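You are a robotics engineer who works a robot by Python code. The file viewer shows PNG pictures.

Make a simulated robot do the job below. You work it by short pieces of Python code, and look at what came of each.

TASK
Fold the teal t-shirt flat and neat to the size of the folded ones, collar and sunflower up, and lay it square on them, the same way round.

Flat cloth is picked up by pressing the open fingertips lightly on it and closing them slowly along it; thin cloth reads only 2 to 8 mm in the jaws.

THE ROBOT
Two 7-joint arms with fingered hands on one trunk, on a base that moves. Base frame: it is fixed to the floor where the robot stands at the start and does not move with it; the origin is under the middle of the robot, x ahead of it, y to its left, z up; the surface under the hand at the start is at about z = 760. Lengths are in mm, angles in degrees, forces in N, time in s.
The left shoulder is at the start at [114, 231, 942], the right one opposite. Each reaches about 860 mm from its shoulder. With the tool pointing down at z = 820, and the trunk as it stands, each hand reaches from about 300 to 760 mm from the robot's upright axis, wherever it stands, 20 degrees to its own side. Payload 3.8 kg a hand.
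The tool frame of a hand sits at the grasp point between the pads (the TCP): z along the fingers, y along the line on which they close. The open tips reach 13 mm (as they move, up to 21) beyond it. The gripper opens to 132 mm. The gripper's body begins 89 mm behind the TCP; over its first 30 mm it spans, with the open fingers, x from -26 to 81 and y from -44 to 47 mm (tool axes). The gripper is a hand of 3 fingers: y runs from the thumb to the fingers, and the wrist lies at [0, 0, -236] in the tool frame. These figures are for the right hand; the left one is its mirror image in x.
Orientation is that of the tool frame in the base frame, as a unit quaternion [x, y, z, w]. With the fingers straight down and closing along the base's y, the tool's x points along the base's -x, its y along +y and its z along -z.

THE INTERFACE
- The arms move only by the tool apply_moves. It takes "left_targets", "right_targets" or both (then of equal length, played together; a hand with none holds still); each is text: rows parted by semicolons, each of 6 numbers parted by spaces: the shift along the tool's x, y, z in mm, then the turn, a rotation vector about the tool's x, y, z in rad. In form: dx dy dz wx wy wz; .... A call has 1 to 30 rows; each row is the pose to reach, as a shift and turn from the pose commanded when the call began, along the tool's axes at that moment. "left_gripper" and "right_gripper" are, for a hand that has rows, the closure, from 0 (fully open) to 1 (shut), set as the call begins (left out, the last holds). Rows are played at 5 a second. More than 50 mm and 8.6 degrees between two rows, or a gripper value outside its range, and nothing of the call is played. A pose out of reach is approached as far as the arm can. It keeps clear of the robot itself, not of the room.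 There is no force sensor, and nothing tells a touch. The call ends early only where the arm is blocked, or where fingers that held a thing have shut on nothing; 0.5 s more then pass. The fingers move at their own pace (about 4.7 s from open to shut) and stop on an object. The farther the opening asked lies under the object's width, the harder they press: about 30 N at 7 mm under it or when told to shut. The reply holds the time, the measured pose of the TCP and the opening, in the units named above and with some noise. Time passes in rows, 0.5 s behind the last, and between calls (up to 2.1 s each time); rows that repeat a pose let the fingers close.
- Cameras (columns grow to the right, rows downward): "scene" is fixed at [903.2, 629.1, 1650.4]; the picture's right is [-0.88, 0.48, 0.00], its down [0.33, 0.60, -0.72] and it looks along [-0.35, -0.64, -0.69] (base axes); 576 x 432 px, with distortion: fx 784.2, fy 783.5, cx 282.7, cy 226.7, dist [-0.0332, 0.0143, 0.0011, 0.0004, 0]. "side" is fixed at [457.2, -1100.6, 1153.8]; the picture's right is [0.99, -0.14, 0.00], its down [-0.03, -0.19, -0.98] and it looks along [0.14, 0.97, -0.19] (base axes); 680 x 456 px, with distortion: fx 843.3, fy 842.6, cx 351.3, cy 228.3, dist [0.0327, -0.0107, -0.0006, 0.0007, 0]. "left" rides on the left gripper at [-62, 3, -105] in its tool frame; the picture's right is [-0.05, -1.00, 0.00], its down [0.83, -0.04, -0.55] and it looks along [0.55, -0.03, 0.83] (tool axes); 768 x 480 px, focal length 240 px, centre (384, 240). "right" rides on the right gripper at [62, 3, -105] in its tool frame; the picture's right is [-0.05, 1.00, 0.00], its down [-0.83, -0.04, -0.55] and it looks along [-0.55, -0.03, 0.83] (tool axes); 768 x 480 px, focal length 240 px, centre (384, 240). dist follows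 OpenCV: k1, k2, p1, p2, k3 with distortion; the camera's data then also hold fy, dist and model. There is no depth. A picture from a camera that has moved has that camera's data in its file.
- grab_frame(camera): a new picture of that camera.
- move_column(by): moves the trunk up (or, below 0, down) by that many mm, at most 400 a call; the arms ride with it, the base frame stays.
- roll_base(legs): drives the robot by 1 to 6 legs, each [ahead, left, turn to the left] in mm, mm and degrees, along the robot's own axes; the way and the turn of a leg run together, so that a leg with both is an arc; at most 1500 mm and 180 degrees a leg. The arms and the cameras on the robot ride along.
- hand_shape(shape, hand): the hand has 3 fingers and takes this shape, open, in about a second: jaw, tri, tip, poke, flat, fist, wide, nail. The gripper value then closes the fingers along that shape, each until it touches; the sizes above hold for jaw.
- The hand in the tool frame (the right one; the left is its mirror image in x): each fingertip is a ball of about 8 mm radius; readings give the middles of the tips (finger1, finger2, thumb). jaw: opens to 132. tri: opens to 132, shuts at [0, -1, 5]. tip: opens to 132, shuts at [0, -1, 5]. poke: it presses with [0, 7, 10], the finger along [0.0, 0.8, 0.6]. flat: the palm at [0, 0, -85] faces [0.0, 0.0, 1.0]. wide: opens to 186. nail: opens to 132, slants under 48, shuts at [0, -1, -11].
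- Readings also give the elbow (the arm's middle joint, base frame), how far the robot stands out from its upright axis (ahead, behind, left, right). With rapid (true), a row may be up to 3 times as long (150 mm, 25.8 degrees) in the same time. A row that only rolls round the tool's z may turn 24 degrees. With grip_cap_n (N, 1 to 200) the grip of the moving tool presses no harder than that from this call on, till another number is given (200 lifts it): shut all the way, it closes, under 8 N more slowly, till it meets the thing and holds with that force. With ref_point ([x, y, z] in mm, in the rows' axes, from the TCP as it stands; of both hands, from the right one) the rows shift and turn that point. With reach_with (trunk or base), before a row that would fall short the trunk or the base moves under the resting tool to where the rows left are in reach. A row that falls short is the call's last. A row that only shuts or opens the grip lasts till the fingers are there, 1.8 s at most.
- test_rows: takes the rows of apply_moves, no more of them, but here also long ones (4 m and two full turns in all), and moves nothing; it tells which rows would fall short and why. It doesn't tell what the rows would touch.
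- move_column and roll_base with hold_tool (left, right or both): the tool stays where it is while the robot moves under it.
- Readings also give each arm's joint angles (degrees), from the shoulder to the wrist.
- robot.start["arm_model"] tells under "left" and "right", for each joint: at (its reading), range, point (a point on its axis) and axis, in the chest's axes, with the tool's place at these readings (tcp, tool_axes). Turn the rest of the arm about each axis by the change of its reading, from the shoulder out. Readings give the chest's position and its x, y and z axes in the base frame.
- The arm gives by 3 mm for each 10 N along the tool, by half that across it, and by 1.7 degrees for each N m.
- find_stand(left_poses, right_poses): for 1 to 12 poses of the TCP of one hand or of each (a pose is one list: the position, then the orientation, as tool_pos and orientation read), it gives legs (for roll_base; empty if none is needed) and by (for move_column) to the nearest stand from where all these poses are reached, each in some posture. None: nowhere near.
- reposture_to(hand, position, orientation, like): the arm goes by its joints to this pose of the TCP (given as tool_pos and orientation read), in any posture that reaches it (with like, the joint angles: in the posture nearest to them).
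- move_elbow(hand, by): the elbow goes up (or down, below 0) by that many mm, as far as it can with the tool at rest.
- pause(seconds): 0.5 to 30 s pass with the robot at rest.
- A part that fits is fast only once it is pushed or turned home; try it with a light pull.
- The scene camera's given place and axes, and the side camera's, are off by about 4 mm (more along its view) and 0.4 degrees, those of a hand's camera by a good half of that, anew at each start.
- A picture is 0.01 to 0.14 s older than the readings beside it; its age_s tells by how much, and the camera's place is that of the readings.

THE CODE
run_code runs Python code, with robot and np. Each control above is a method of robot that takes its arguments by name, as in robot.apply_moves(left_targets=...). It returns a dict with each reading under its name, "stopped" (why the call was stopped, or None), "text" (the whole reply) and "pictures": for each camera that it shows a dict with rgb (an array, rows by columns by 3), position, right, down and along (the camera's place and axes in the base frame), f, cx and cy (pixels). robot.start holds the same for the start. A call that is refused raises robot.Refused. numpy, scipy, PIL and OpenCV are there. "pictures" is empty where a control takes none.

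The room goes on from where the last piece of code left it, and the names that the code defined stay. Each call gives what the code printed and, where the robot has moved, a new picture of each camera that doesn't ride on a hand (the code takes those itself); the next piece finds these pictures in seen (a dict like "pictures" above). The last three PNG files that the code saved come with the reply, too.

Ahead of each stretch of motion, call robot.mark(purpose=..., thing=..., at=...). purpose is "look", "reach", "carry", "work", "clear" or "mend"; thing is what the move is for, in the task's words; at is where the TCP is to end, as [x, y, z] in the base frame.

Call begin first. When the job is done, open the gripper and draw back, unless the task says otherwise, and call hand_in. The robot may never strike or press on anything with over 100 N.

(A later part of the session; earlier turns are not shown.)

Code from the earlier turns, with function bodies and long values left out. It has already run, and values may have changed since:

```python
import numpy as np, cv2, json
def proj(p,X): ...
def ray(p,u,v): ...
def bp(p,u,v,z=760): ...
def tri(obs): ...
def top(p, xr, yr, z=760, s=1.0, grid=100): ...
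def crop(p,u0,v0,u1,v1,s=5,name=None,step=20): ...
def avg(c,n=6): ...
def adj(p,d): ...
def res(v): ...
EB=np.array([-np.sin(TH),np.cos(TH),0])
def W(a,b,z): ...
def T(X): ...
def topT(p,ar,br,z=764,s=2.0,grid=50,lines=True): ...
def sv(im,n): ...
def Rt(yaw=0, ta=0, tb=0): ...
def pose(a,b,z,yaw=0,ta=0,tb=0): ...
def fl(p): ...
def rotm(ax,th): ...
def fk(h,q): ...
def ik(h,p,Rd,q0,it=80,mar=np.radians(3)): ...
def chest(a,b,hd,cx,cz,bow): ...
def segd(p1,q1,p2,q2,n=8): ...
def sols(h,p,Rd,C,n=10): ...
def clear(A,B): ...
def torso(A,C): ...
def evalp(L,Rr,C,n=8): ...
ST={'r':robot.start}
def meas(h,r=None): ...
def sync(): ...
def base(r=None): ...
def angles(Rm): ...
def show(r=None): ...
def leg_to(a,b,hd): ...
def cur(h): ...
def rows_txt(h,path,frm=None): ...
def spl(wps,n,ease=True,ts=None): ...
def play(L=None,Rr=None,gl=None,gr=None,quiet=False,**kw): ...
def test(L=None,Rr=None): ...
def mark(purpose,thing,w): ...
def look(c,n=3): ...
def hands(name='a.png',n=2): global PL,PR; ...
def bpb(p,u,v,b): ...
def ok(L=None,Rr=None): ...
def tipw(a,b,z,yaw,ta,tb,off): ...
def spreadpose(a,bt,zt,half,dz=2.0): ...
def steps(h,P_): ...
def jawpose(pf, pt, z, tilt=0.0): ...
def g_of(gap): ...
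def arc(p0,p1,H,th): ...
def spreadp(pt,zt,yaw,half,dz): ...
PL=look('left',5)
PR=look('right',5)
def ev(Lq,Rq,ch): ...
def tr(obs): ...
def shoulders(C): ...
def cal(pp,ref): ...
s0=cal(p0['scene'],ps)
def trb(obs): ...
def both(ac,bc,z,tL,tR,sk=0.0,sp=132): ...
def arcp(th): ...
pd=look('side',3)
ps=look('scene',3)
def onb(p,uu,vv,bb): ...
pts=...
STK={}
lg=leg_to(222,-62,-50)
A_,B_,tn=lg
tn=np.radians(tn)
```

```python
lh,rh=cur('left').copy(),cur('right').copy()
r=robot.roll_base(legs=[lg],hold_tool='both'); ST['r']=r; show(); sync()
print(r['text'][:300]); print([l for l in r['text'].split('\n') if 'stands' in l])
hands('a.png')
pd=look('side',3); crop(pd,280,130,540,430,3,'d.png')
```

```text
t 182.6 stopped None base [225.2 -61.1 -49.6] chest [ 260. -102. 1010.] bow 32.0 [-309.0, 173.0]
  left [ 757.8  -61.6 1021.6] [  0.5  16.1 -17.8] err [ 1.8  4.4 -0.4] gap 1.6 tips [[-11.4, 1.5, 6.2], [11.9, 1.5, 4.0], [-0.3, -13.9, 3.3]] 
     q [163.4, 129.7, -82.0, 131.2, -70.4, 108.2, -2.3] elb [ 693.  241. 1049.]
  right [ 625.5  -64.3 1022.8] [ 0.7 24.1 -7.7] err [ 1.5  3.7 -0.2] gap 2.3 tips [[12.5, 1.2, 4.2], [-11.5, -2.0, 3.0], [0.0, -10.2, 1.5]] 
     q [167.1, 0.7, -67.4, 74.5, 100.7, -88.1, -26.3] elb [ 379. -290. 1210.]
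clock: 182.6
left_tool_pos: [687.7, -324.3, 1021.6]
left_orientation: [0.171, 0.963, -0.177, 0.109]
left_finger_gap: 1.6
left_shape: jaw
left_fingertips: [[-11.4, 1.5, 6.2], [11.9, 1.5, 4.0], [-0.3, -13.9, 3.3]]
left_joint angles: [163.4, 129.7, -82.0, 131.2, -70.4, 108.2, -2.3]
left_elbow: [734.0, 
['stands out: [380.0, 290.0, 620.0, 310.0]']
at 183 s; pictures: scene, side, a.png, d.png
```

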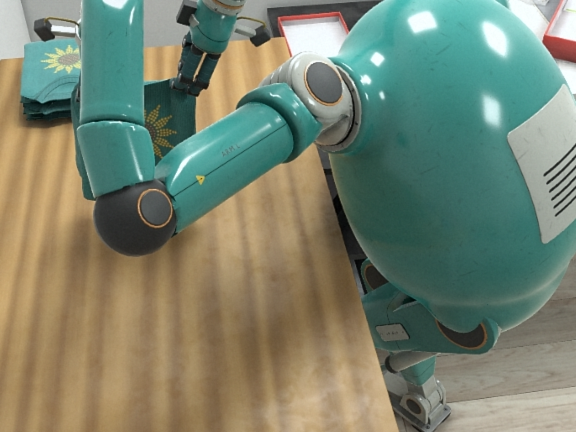

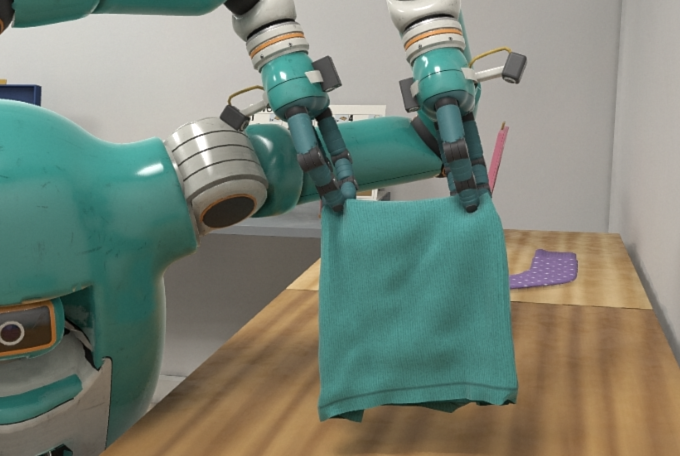

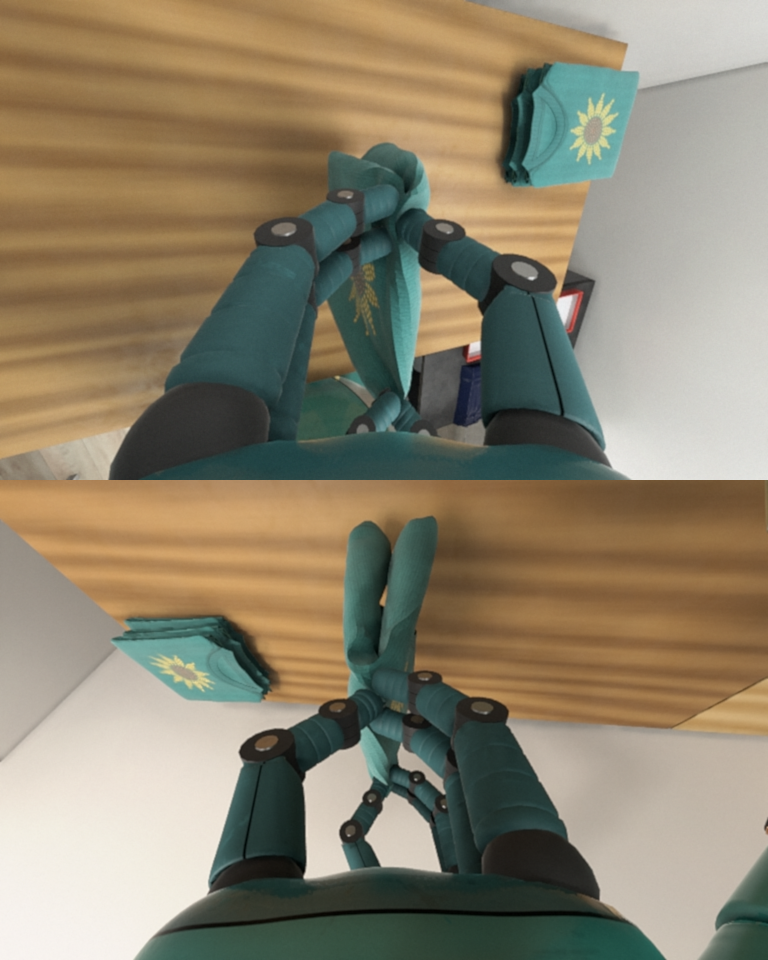

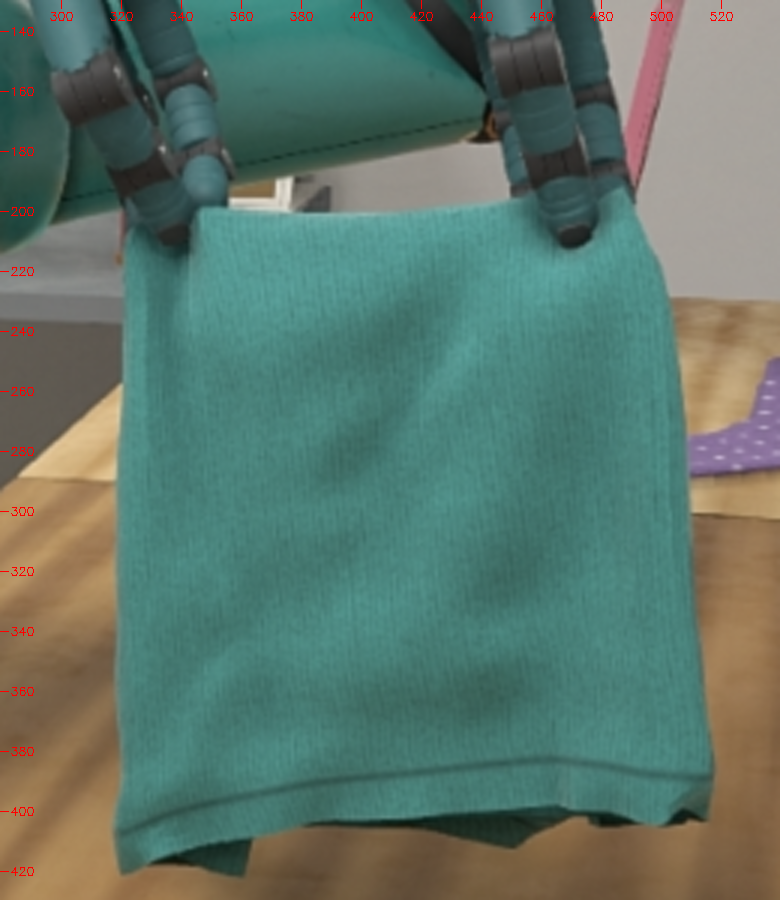

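```python
SK=3.3; el=np.array([-np.sin(np.radians(SK)),np.cos(np.radians(SK))]); ew=np.array([el[1],-el[0]]); F0=np.array([856.,-575.])
def lay(s,z,tL,tR,w=-7,d=5,sp=132):
    c_=F0+el*s+ew*w
    # direction from the hands to the cloth's free end
    ang=np.arctan2(max(z-825,0),max(205-s,1e-3)) if s<205 else np.pi/2
    dl=np.array([*(el*np.cos(ang)),-np.sin(ang)])*d/2
    Lq=np.array([*(c_+ew*sp/2),z])+dl; Rq=np.array([*(c_-ew*sp/2),z])-dl
    return np.array([*Lq,SK,*tL]),np.array([*Rq,SK,*tR])
WP=[lay(262,1010,(17,-14),(28,-6)),lay(210,1006,(17,-14),(29,-6)),lay(179,1000,(18,-15),(29,-6)),lay(114,957,(19,-17),(30,-7)),lay(64,911,(21,-19),(31,-8)),lay(28,866,(23,-21),(32,-9)),lay(11,841,(24,-22),(33,-10))]
l1,r1=cur('left').copy(),cur('right').copy()
La=spl([l1,WP[0][0]],14); Ra=spl([r1,WP[0][1]],14)
Lb=spl([w[0] for w in WP],14); Rb=spl([w[1] for w in WP],14)
print(np.round(WP[0],1),np.round(WP[-1],1))
br=lay(-30,836,(28,-30),(37,-18))
print(ok(np.vstack([La,Lb,[br[0]]]),np.vstack([Ra,Rb,[br[1]]])))
Cf=chest(225,-61,-49.6,52,1010,32)
for w in (WP[0],WP[2],WP[4],WP[-1],br): print(evalp(w[0],w[1],Cf))
```

```text
[[ 899.8 -310.  1007.5    3.3   17.   -14. ]
 [ 768.  -317.6 1012.5    3.3   28.    -6. ]] [[ 914.1 -558.1  840.8    3.3   24.   -22. ]
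 [ 782.6 -570.7  841.2    3.3   33.   -10. ]]
every row is in reach
True
e0/0 c36 d499/579
e0/0 c35 d541/584
e0/0 c35 d582/589
e0/0 c34 d602/595
e0/0 c32 d607/592
at 183 s; pictures: scene, side
```

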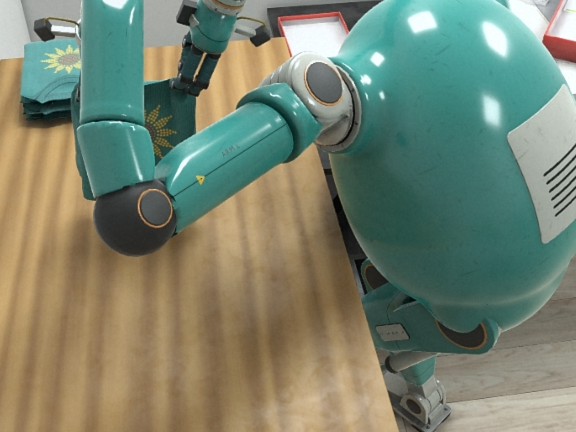

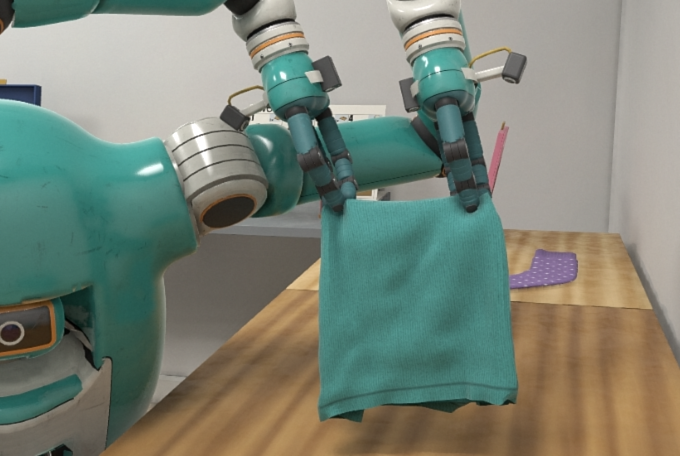

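```python
mark('carry','teal t-shirt: lay on the folded ones',WP[-1][0])
if ok(La,Ra): play(La,Ra)
hands('a.png')
pd=look('side',3); crop(pd,380,150,680,456,3,'d.png')
ps=look('scene',3); crop(ps,0,0,200,180,5,'s.png')
```

```text
every row is in reach
t 186.6 stopped None base [225.2 -61.2 -49.6] chest [ 260. -102. 1009.] bow 32.0 [-309.0, 173.0]
  left [ 899.9 -309.9 1007.2] [  3.1  17.  -13.7] err [ 0.1  0.1 -0.3] gap 1.8 tips [[-11.4, 1.5, 6.2], [11.9, 1.5, 4.0], [-0.3, -13.9, 3.3]] 
     q [138.4, 84.3, -82.7, 85.4, -86.4, 90.2, -5.9] elb [ 770.   23. 1134.]
  right [ 768.3 -318.3 1012.3] [ 3.5 27.9 -5.9] err [ 0.3 -0.7 -0.2] gap 2.3 tips [[12.5, 1.2, 4.2], [-11.5, -2.0, 3.0], [0.0, -10.2, 1.5]] 
     q [145.7, 11.0, -67.3, 53.5, 85.7, -83.1, -66.8] elb [ 392. -404. 1135.]
at 189 s; pictures: scene, side, a.png, d.png, s.png
```

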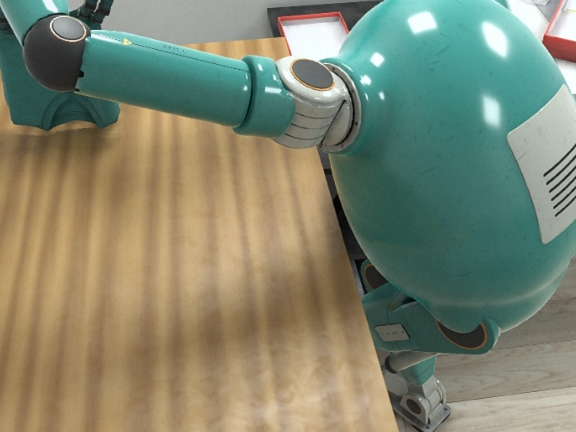

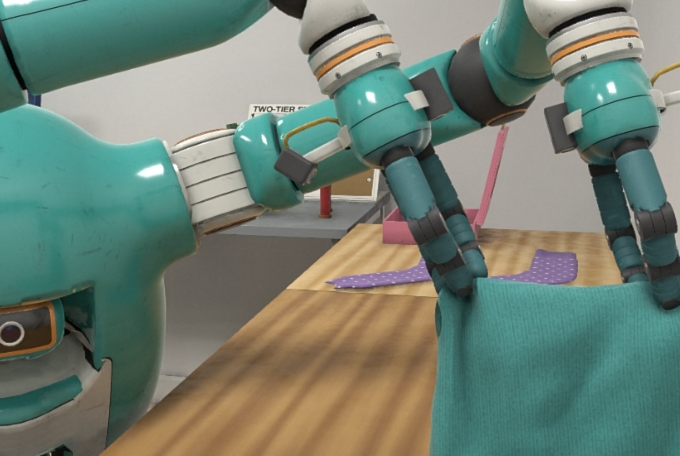

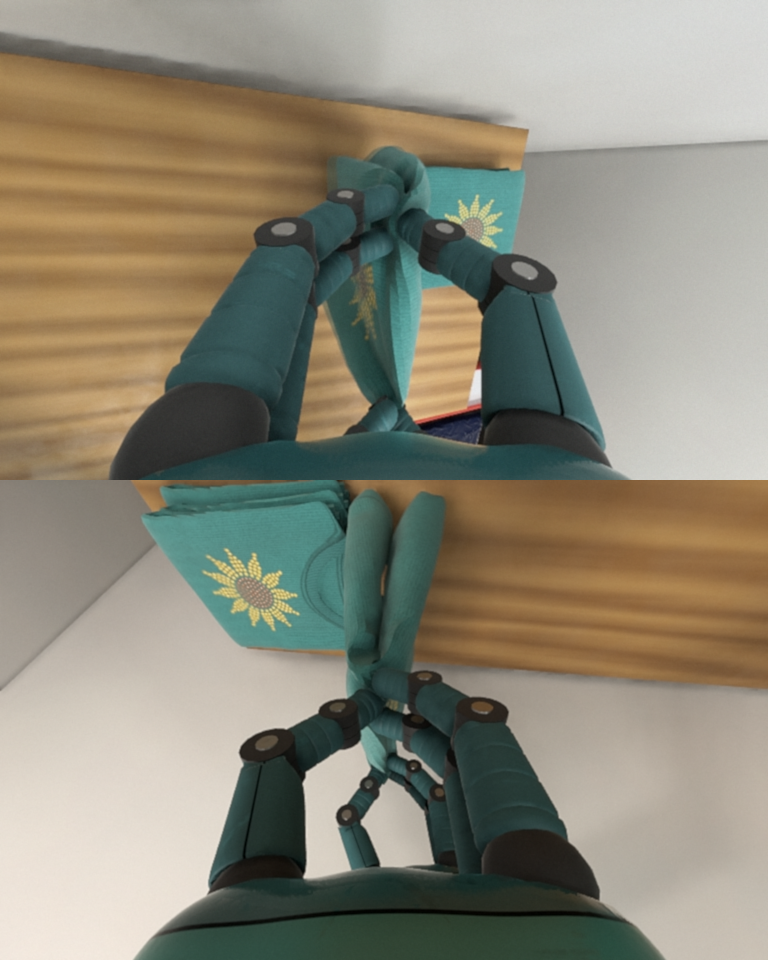

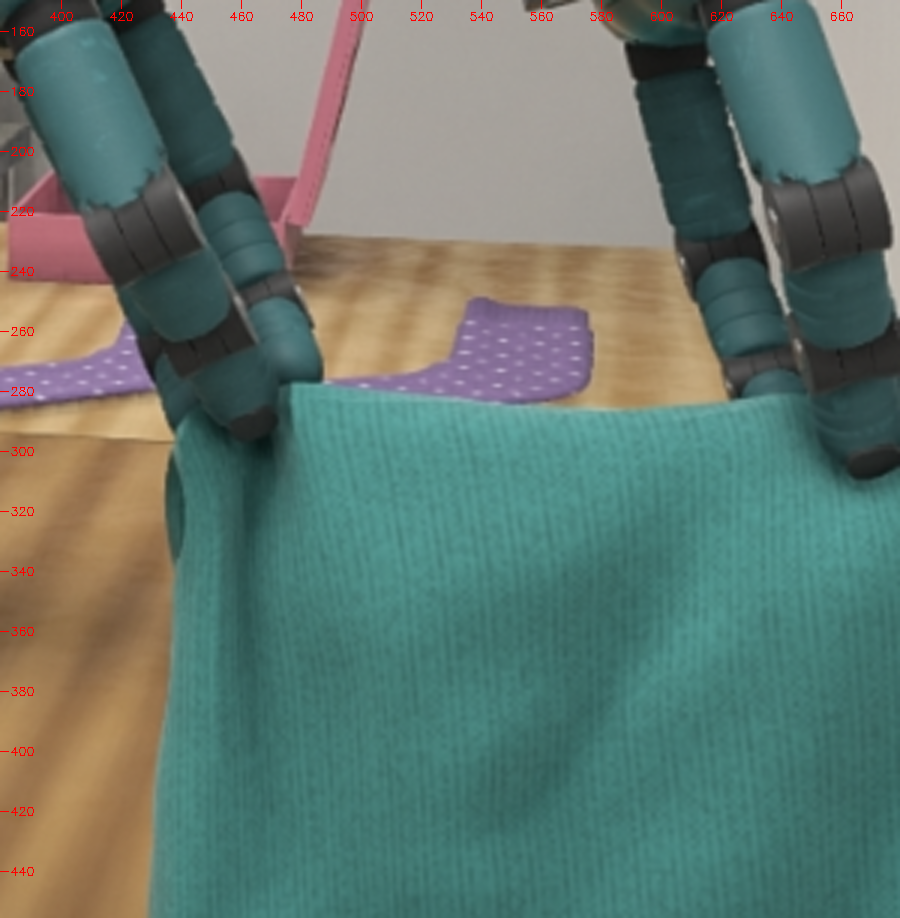

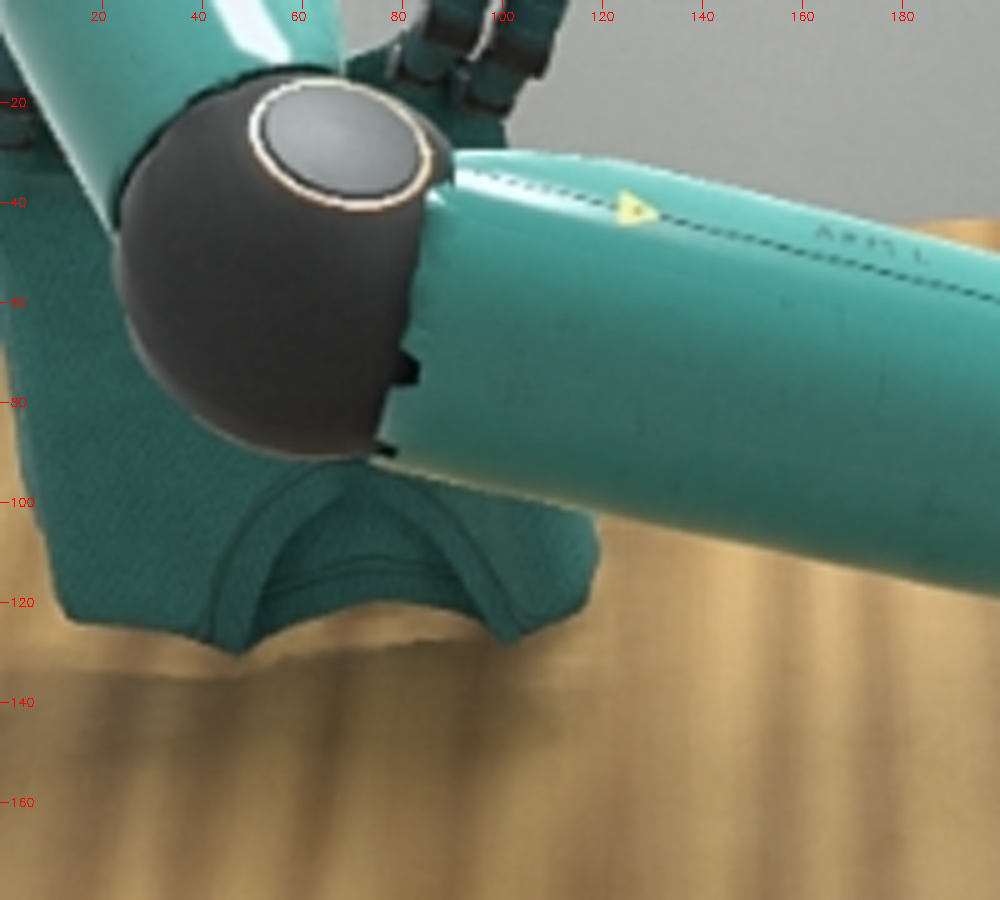

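```python
def sw(X): 
    d_=np.array(X[:2])-F0; return np.round([d_@el,d_@ew,X[2]],0)
for nm,uu,vv,bb in (('far sh',12,122,-290),('far tip',47,130.5,-296),('near tip',102,128.5,-298),('near sh',118,120,-296)):
    print(nm,sw(onb(ps,uu,vv,bb)))
print('near sh',sw(tr([(ps,118,120),(PR,440,15)])[0]))
for k_,v_ in STK.items(): print(k_,sw(v_))
print('R cam stack: near sh',sw(T(bp(PR,322,22,812))),'near fold',sw(T(bp(PR,141,36,811))),'far fold',sw(T(bp(PR,247,167,809))),'flower',sw(T(bp(PR,254,112,811))))
print('R cam hem corner',[sw(T(bp(PR,370,9,z))) for z in (795,805)],'sh',[sw(T(bp(PR,432,13,z))) for z in (795,805)])
crop(PR,280,0,480,200,5,'b.png'); crop(PL,310,130,540,310,4,'a.png')
```

```text
far sh [280.  97. 817.]
far tip [277.  42. 788.]
near tip [281. -57. 780.]
near sh [285. -88. 797.]
near sh [290. -87. 802.]
far tip [210.  48. 806.]
near tip [215. -53. 808.]
far sh [181.  87. 811.]
near sh [188. -91. 813.]
far fold [-11.  87. 809.]
near fold [ -1. -86. 811.]
flower [ 72.  -5. 811.]
R cam stack: near sh [187. -87. 812.] near fold [ -1. -83. 811.] far fold [  3.  93. 809.] flower [ 72.  -3. 811.]
R cam hem corner [array([228., -89., 795.]), array([230., -92., 805.])] sh [array([283., -84., 795.]), array([283., -87., 805.])]
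at 189 s; pictures: b.png, a.png
```

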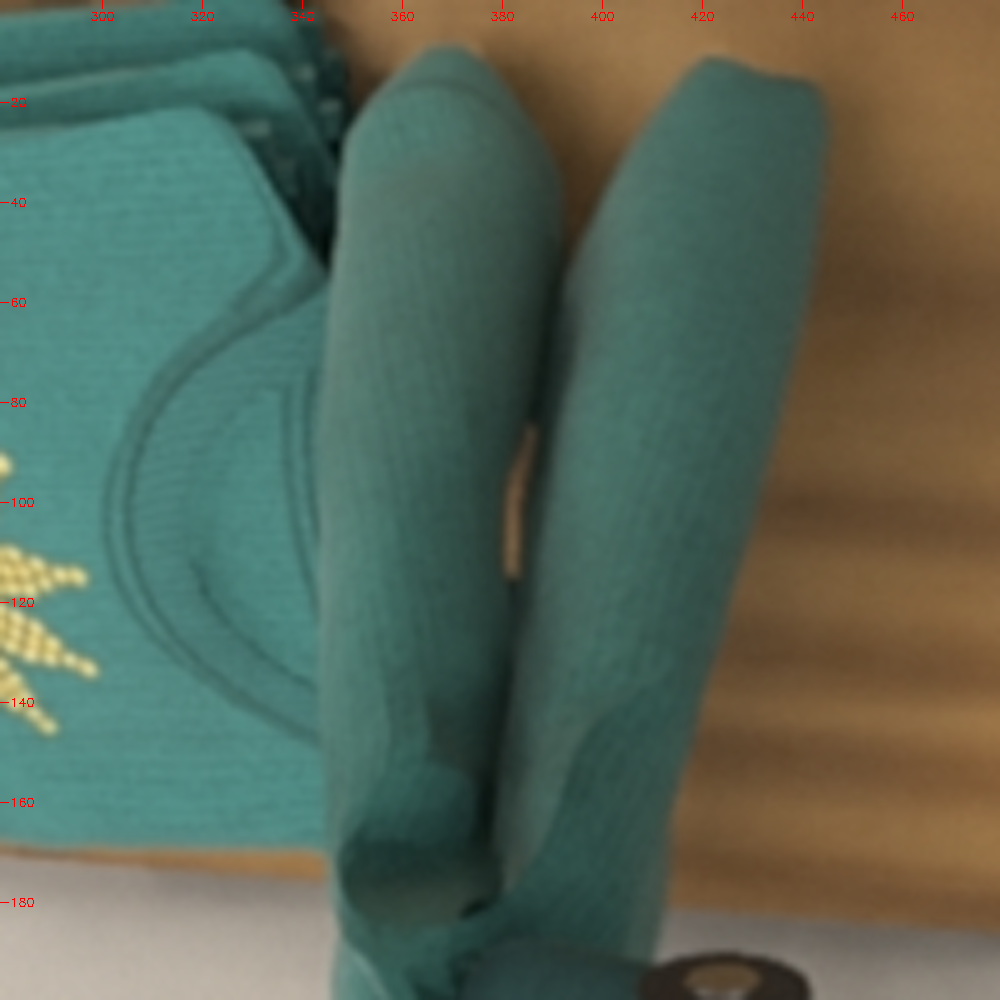

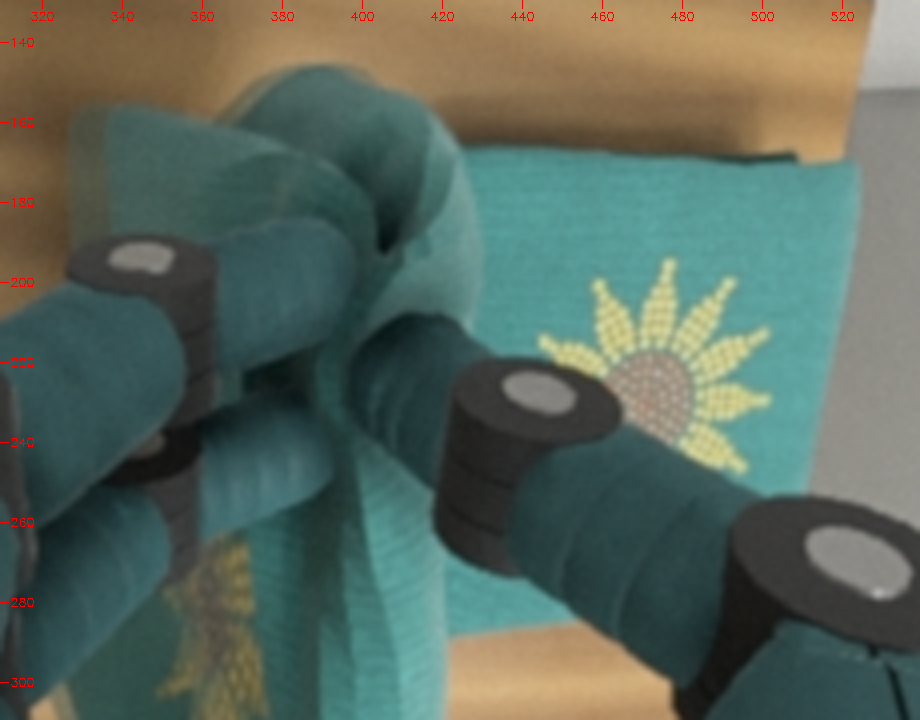

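```python
w_=-10
WP=[lay(210,1007,(17,-14),(29,-6),w=w_),lay(179,1001,(18,-15),(29,-6),w=w_),lay(114,960,(19,-17),(30,-7),w=w_),lay(64,914,(21,-19),(31,-8),w=-9)]
l1,r1=cur('left').copy(),cur('right').copy()
Lb=spl([l1]+[w[0] for w in WP],20); Rb=spl([r1]+[w[1] for w in WP],20)
print(steps('left',Lb),steps('right',Rb))
if ok(Lb,Rb): play(Lb,Rb)
hands('a.png')
ps=look('scene',3); crop(ps,0,0,160,150,6,'s.png')
```

```text
(np.float64(15.0), np.float64(0.7)) (np.float64(15.0), np.float64(0.3))
every row is in reach
t 193.6 stopped None base [225.2 -61.2 -49.6] chest [ 260. -102. 1010.] bow 32.0 [-309.0, 173.0]
  left [ 909.4 -505.7  912.3] [  3.3  21.1 -19.2] err [ 0.3  0.  -0.4] gap 1.6 tips [[-12.2, 0.6, 6.2], [11.9, 1.5, 4.0], [-0.3, -13.9, 3.3]] 
     q [129.3, 53.6, -85.7, 54.7, -94.3, 71.8, -5.3] elb [ 742. -144. 1090.]
  right [ 777.8 -518.2  915.7] [ 3.  31.  -8.1] err [ 0.3 -0.6  0.4] gap 2.3 tips [[12.3, 1.7, 4.7], [-11.5, -2.0, 3.0], [0.0, -10.2, 1.5]] 
     q [129.7, 22.7, -69.7, 50.2, 80.1, -69.8, -85.4] elb [ 362. -490. 1064.]
at 194 s; pictures: scene, side, a.png, s.png
```

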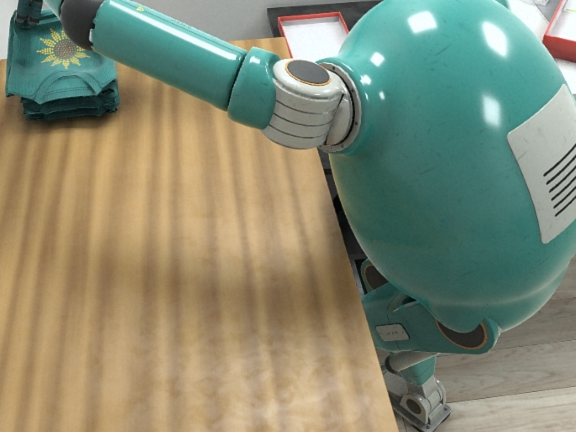

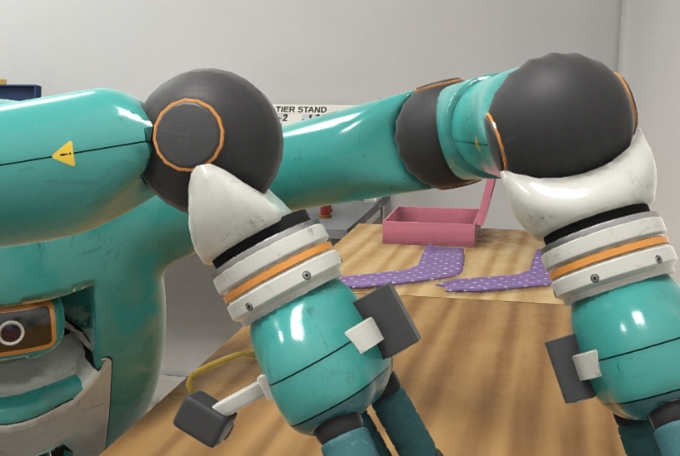

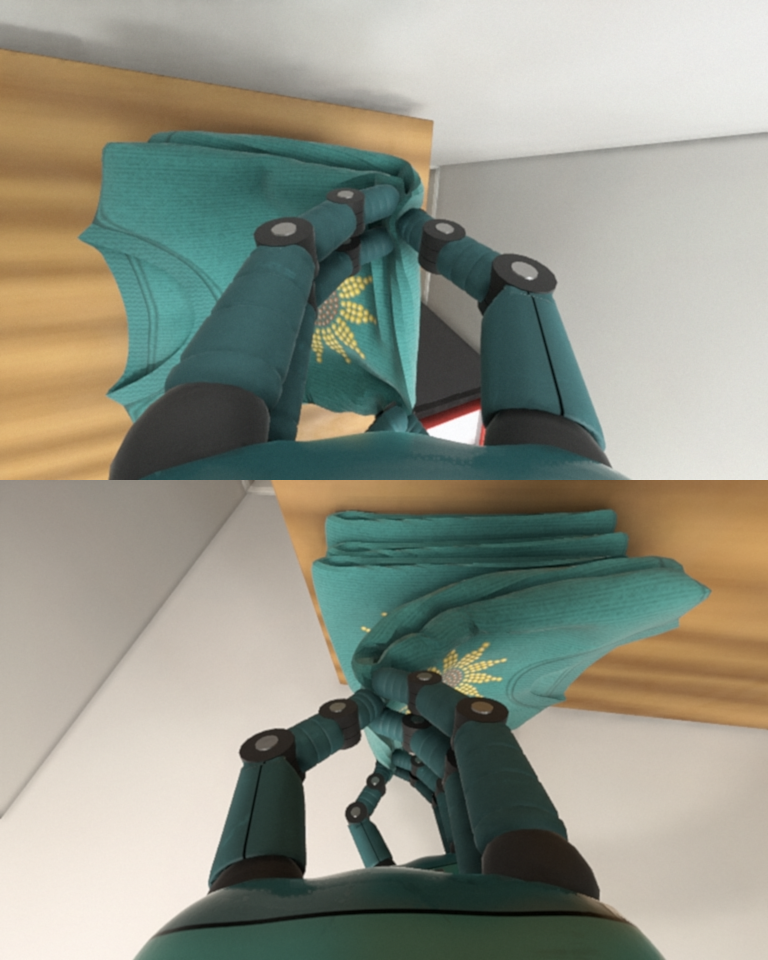

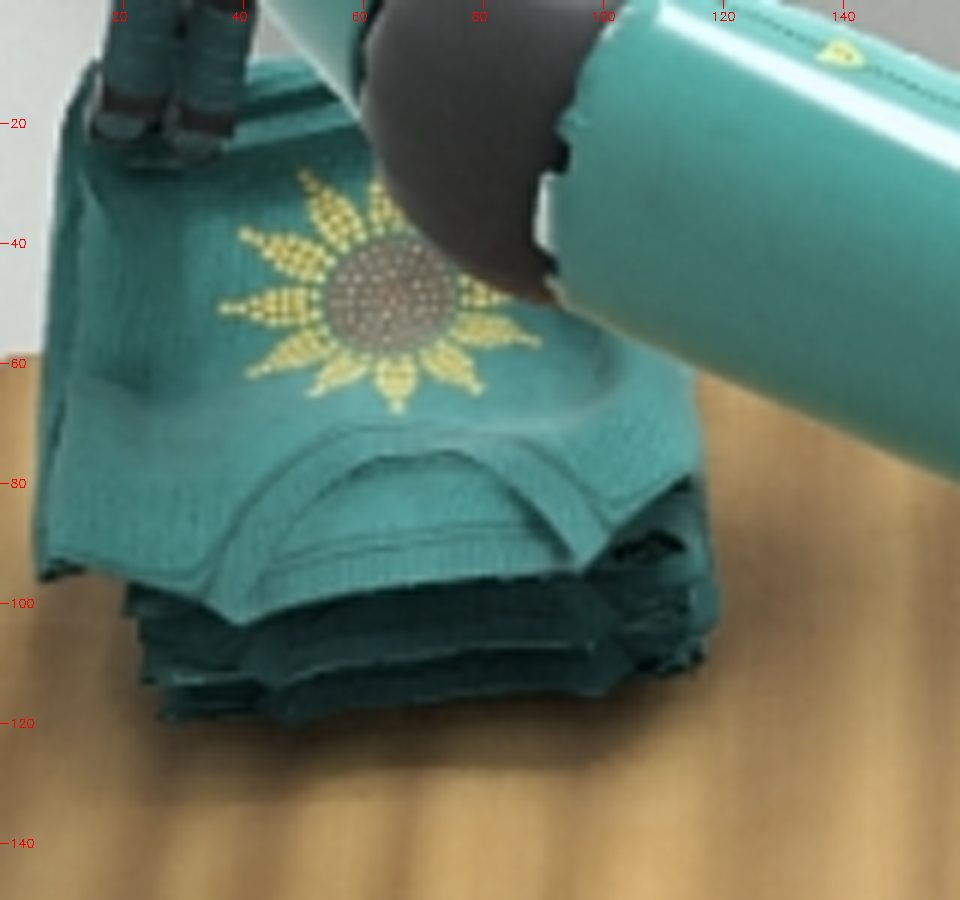

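```python
for nm,ob in (('far tip',[(ps,40,103.5),(PL,79,236)]),('near tip',[(ps,97,94.5),(PL,107,393),(PR,710,112)]),('far sh',[(ps,8,93),(PL,106,144)]),('near sh',[(ps,115,78),(PR,677,82)]),('far hem',[(ps,7,96),(PL,151,135)]),('flower',[(ps,65,49),(PL,325,312),(PR,449,198)])):
    X_,e_=tr(ob); print(nm,sw(X_),e_.ravel())
print('stack near fold R',sw(T(bp(PR,313,83,811))))
crop(PR,300,20,720,260,2.5,'b.png'); crop(PL,70,110,450,420,2.8,'a.png')
```

```text
far tip [235.  48. 820.] [-0.   0.   0.   0.1]
near tip [242. -63. 824.] [  4.    1.7   3.4  -1.6 -10.   14.8]
far sh [205. 103. 831.] [ 0.7 -0.  -1.2 -2.4]
near sh [200. -94. 832.] [ 0.7  0.3 -2.8  3.3]
far hem [190. 110. 815.] [ 0.2 -0.  -0.3 -0.6]
flower [ 99. -11. 851.] [ 3.7 -2.2 -8.4 -8.4 -4.   2.1]
stack near fold R [ -2. -84. 811.]
at 194 s; pictures: b.png, a.png
```

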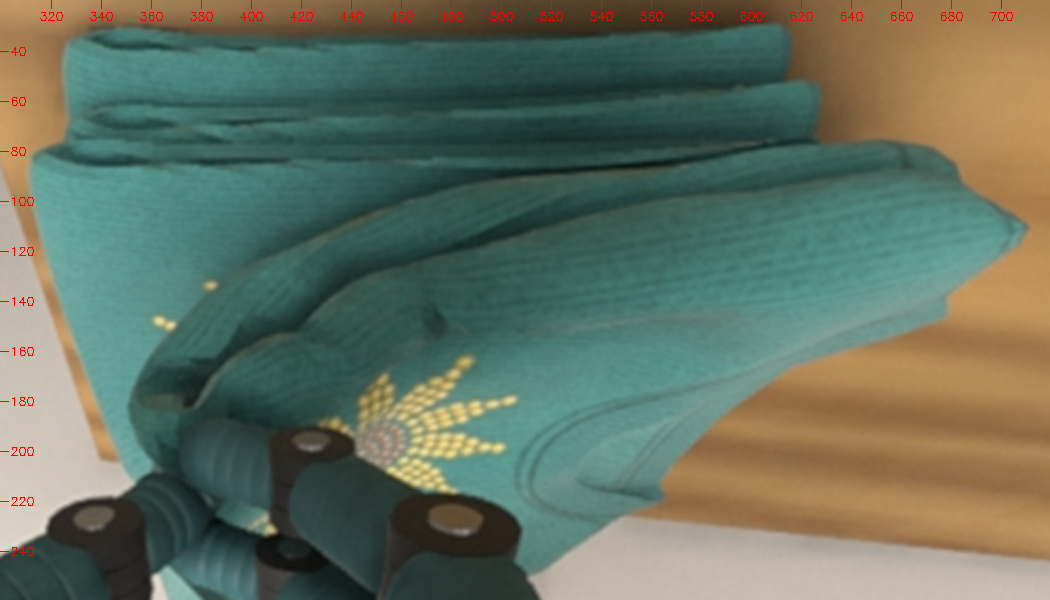

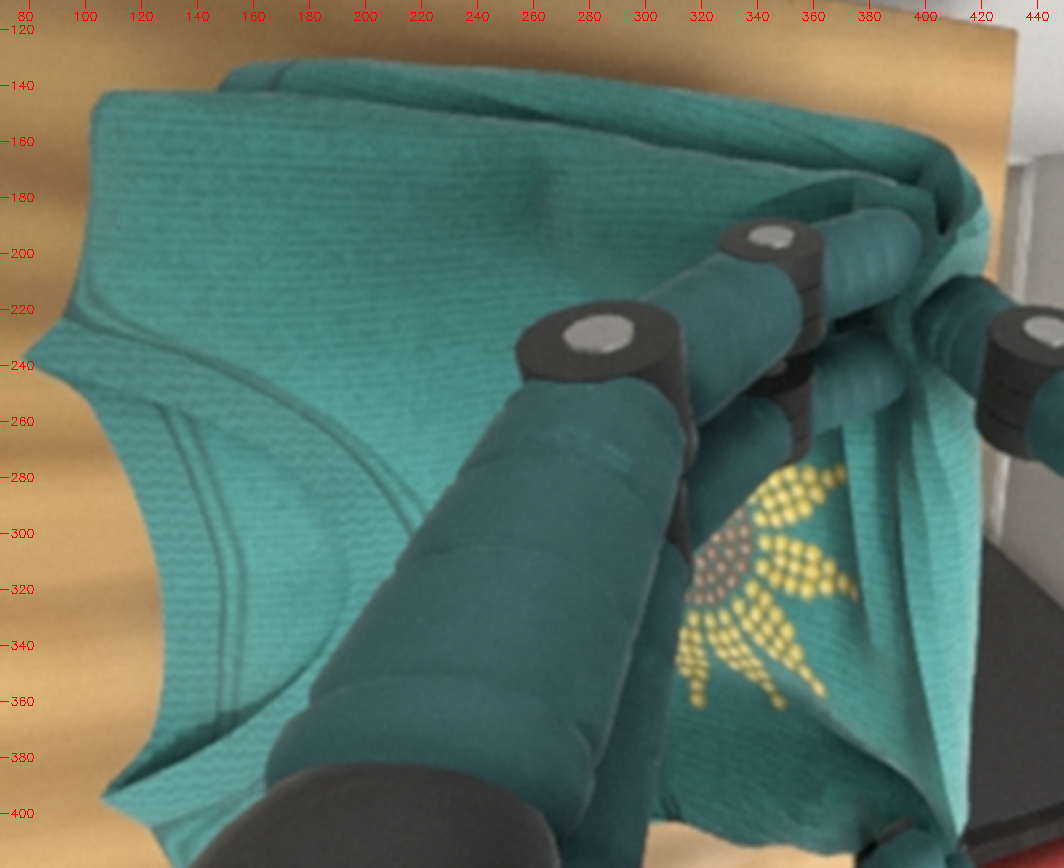

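```python
WP=[lay(28,870,(23,-21),(32,-9),w=-10),lay(10,846,(24,-22),(33,-10),w=-11)]
l1,r1=cur('left').copy(),cur('right').copy()
Lb=spl([l1]+[w[0] for w in WP],10); Rb=spl([r1]+[w[1] for w in WP],10)
print(steps('left',Lb),steps('right',Rb))
if ok(Lb,Rb): play(Lb,Rb)
hands('a.png')
ps=look('scene',3); crop(ps,0,0,160,150,6,'s.png')
```

```text
(np.float64(10.9), np.float64(0.5)) (np.float64(11.3), np.float64(0.4))
every row is in reach
t 196.2 stopped None base [225.2 -61.1 -49.6] chest [ 259. -101. 1010.] bow 31.9 [-309.0, 173.0]
  left [ 910.  -557.6  848.6] [  3.3  24.2 -22.2] err [-0.2  1.8  2.9] gap 1.8 tips [[-12.2, 0.6, 6.2], [11.9, 1.5, 4.0], [-0.3, -13.9, 3.3]] 
     q [123.6, 43.6, -86.7, 44.0, -98.6, 61.8, -4.5] elb [ 719. -189. 1049.]
  right [ 779.  -569.9  851.1] [ 3.5 33.3 -9.7] err [0.3 2.  4.8] gap 2.3 tips [[12.3, 1.7, 4.7], [-11.5, -2.0, 3.0], [0.0, -10.2, 1.5]] 
     q [123.1, 23.9, -72.3, 47.0, 78.5, -60.4, -90.9] elb [ 353. -505. 1027.]
at 196 s; pictures: scene, side, a.png, s.png
```

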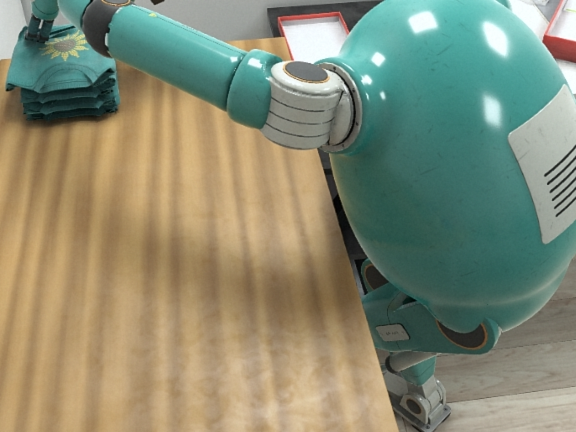

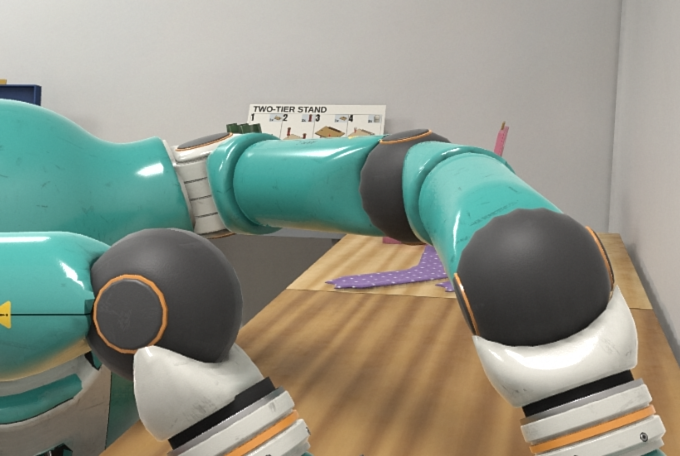

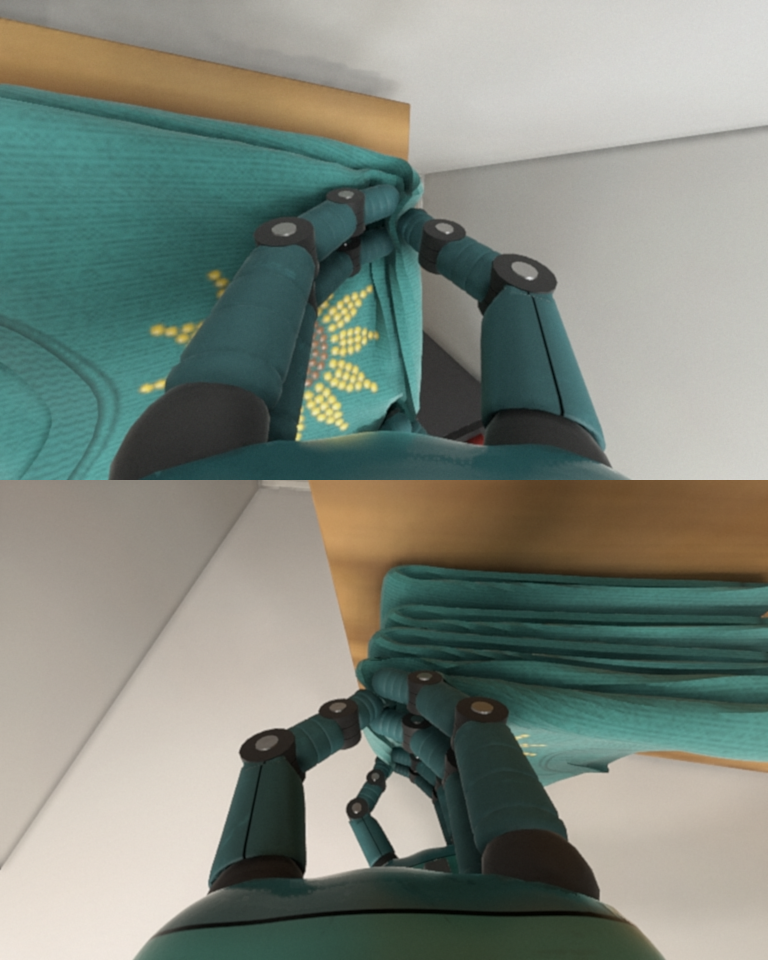

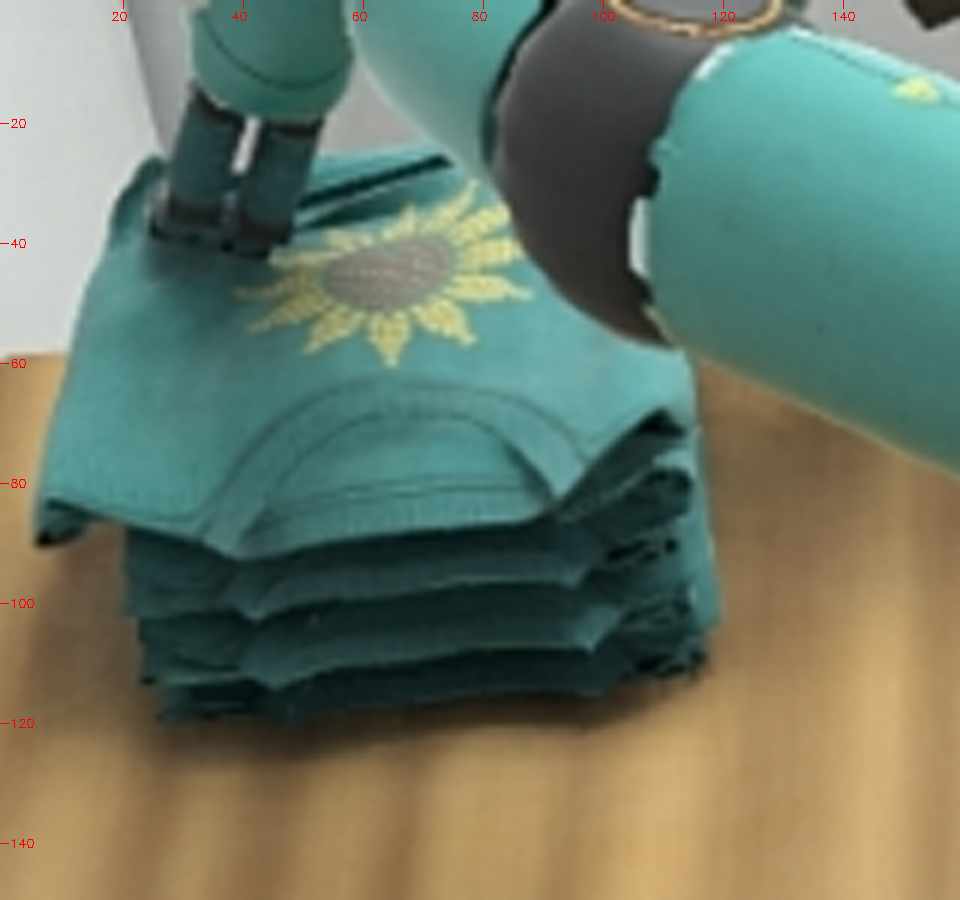

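```python
print('far tip',[sw(T(bp(ps,39.5,92.5,z))) for z in (820,828)], 'tri',sw(tr([(ps,39.5,92.5),(PR,609,290)])[0]))
for nm,uu,vv in (('near tip',92,84),('far sh',8,83),('near sh',111,68),('far hem',6,90),('near hem',114,80),('flower',64.5,45),('far fold',24,26)):
    print(nm,[sw(T(bp(ps,uu,vv,z))) for z in (815,825,835)])
print('L far edge',[[sw(T(bp(PL,uu,vv,z))) for z in (815,830)] for uu,vv in ((0,86),(200,112),(350,147),(410,160))])
crop(PR,340,70,768,320,2.5,'b.png'); crop(PL,0,60,450,300,2.4,'a.png')
```

```text
far tip [array([199.,  50., 820.]), array([212.,  48., 828.])] tri [204.  50. 826.]
near tip [array([183., -47., 815.]), array([199., -48., 825.]), array([215., -49., 835.])]
far sh [array([146., 111., 815.]), array([162., 108., 825.]), array([178., 105., 835.])]
near sh [array([134., -85., 815.]), array([151., -86., 825.]), array([167., -87., 835.])]
far hem [array([169., 113., 815.]), array([185., 110., 825.]), array([201., 107., 835.])]
near hem [array([178., -89., 815.]), array([194., -89., 825.]), array([210., -90., 835.])]
flower [array([ 27.,   4., 815.]), array([ 45.,   2., 825.]), array([ 62.,   0., 835.])]
far fold [array([-70.,  88., 815.]), array([-51.,  85., 825.]), array([-32.,  82., 835.])]
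L far edge [[array([149., 114., 815.]), array([140., 110., 830.])], [array([ 91., 111., 815.]), array([ 88., 107., 830.])], [array([ 20.,  98., 815.]), array([ 25.,  96., 830.])], [array([-20.,  92., 815.]), array([-11.,  90., 830.])]]
at 196 s; pictures: b.png, a.png
```

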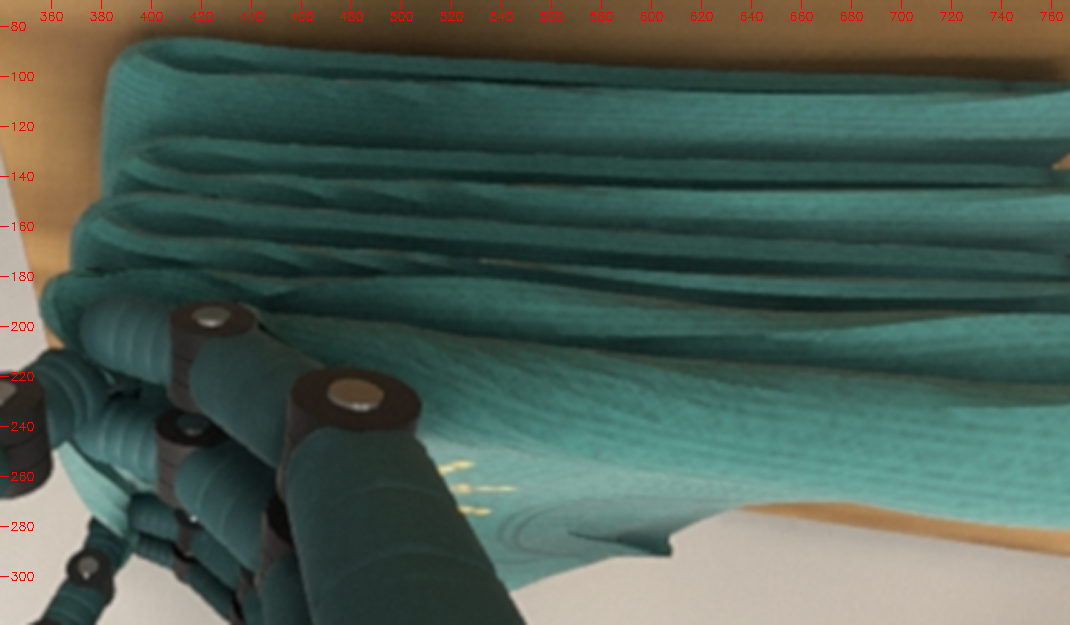

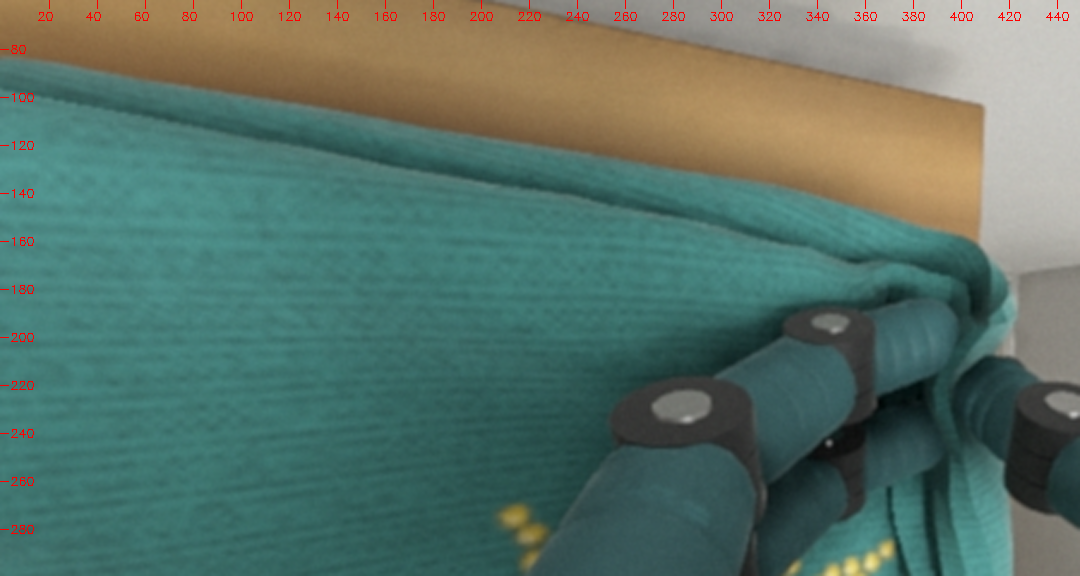

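```python
l1,r1=cur('left').copy(),cur('right').copy()
dv=np.array([*(el*7-ew*3),0,0,0,0])
l2=l1+dv+[0,0,7,0,0,0]; r2=r1+dv+[0,0,9,0,0,0]
Lb=spl([l1,l2],3); Rb=spl([r1,r2],3)
if ok(Lb,Rb): play(Lb,Rb)
l3=l2+[-2,4,14,0,0,0]; r3=r2+[-3,2,14,0,0,0]
l4=l2+[-22,45,85,0,0,0]; r4=r2+[-28,45,85,0,0,0]
mark('clear','teal t-shirt',l4)
Lb=np.vstack([[l2+[0,0,2,0,0,0]],[l2+[0,0,4,0,0,0]],spl([l2+[0,0,4,0,0,0],l3,l4],8)]); Rb=np.vstack([[r2+[0,0,1,0,0,0]],[r2+[0,0,3,0,0,0]],spl([r2+[0,0,3,0,0,0],r3,r4],8)])
print(steps('left',Lb),steps('right',Rb))
if ok(Lb,Rb): play(Lb,Rb,gl=g_of(22),gr=g_of(22))
hands('a.png')
ps=look('scene',3); crop(ps,0,0,160,150,6,'s.png')
```

```text
every row is in reach
t 197.3 stopped None base [225.2 -61.2 -49.7] chest [ 260. -102. 1010.] bow 32.0 [-309.0, 173.0]
  left [ 906.2 -552.4  853.1] [  3.3  24.1 -22.2] err [-0.6  0.2  0.4] gap 1.8 tips [[-12.2, 0.6, 6.2], [11.9, 1.5, 4.0], [-0.3, -13.9, 3.3]] 
     q [124.2, 45.8, -87.0, 48.4, -99.2, 62.4, -2.2] elb [ 726. -179. 1055.]
  right [ 775.3 -565.9  855.5] [ 3.5 33.  -9.7] err [-0.  -0.8  0.2] gap 2.3 tips [[12.3, 1.7, 4.7], [-11.5, -2.0, 3.0], [0.0, -10.2, 1.5]] 
     q [123.4, 25.1, -72.4, 50.0, 77.8, -61.4, -88.8] elb [ 349. -508. 1030.]
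(np.float64(15.1), np.float64(0.0)) (np.float64(15.7), np.float64(0.0))
every row is in reach
t 199.8 stopped None base [225.2 -61.1 -49.6] chest [ 260. -102. 1010.] bow 32.0 [-309.0, 173.0]
  left [ 884.7 -506.9  937.6] [  3.3  24.1 -22.2] err [-0.1  0.6 -0.1] gap 22.3 tips [[-12.5, 18.9, 5.9], [12.2, 18.5, 4.9], [-0.1, -20.1, 4.8]] 
     q [131.4, 57.3, -85.6, 66.1, -98.7, 71.6, 3.5] elb [ 748. -126. 1104.]
  right [ 747.  -520.8  940.6] [ 3.4 33.1 -9.7] err [-0.3 -0.7  0.3] gap 22.8 tips [[12.2, 18.8, 5.0], [-11.8, 19.2, 4.9], [0.1, -19.7, 4.3]] 
     q [130.5, 31.5, -71.2, 65.0, 79.5, -70.2, -78.4] elb [ 328. -522. 1080.]
at 200 s; pictures: scene, side, a.png, s.png
```

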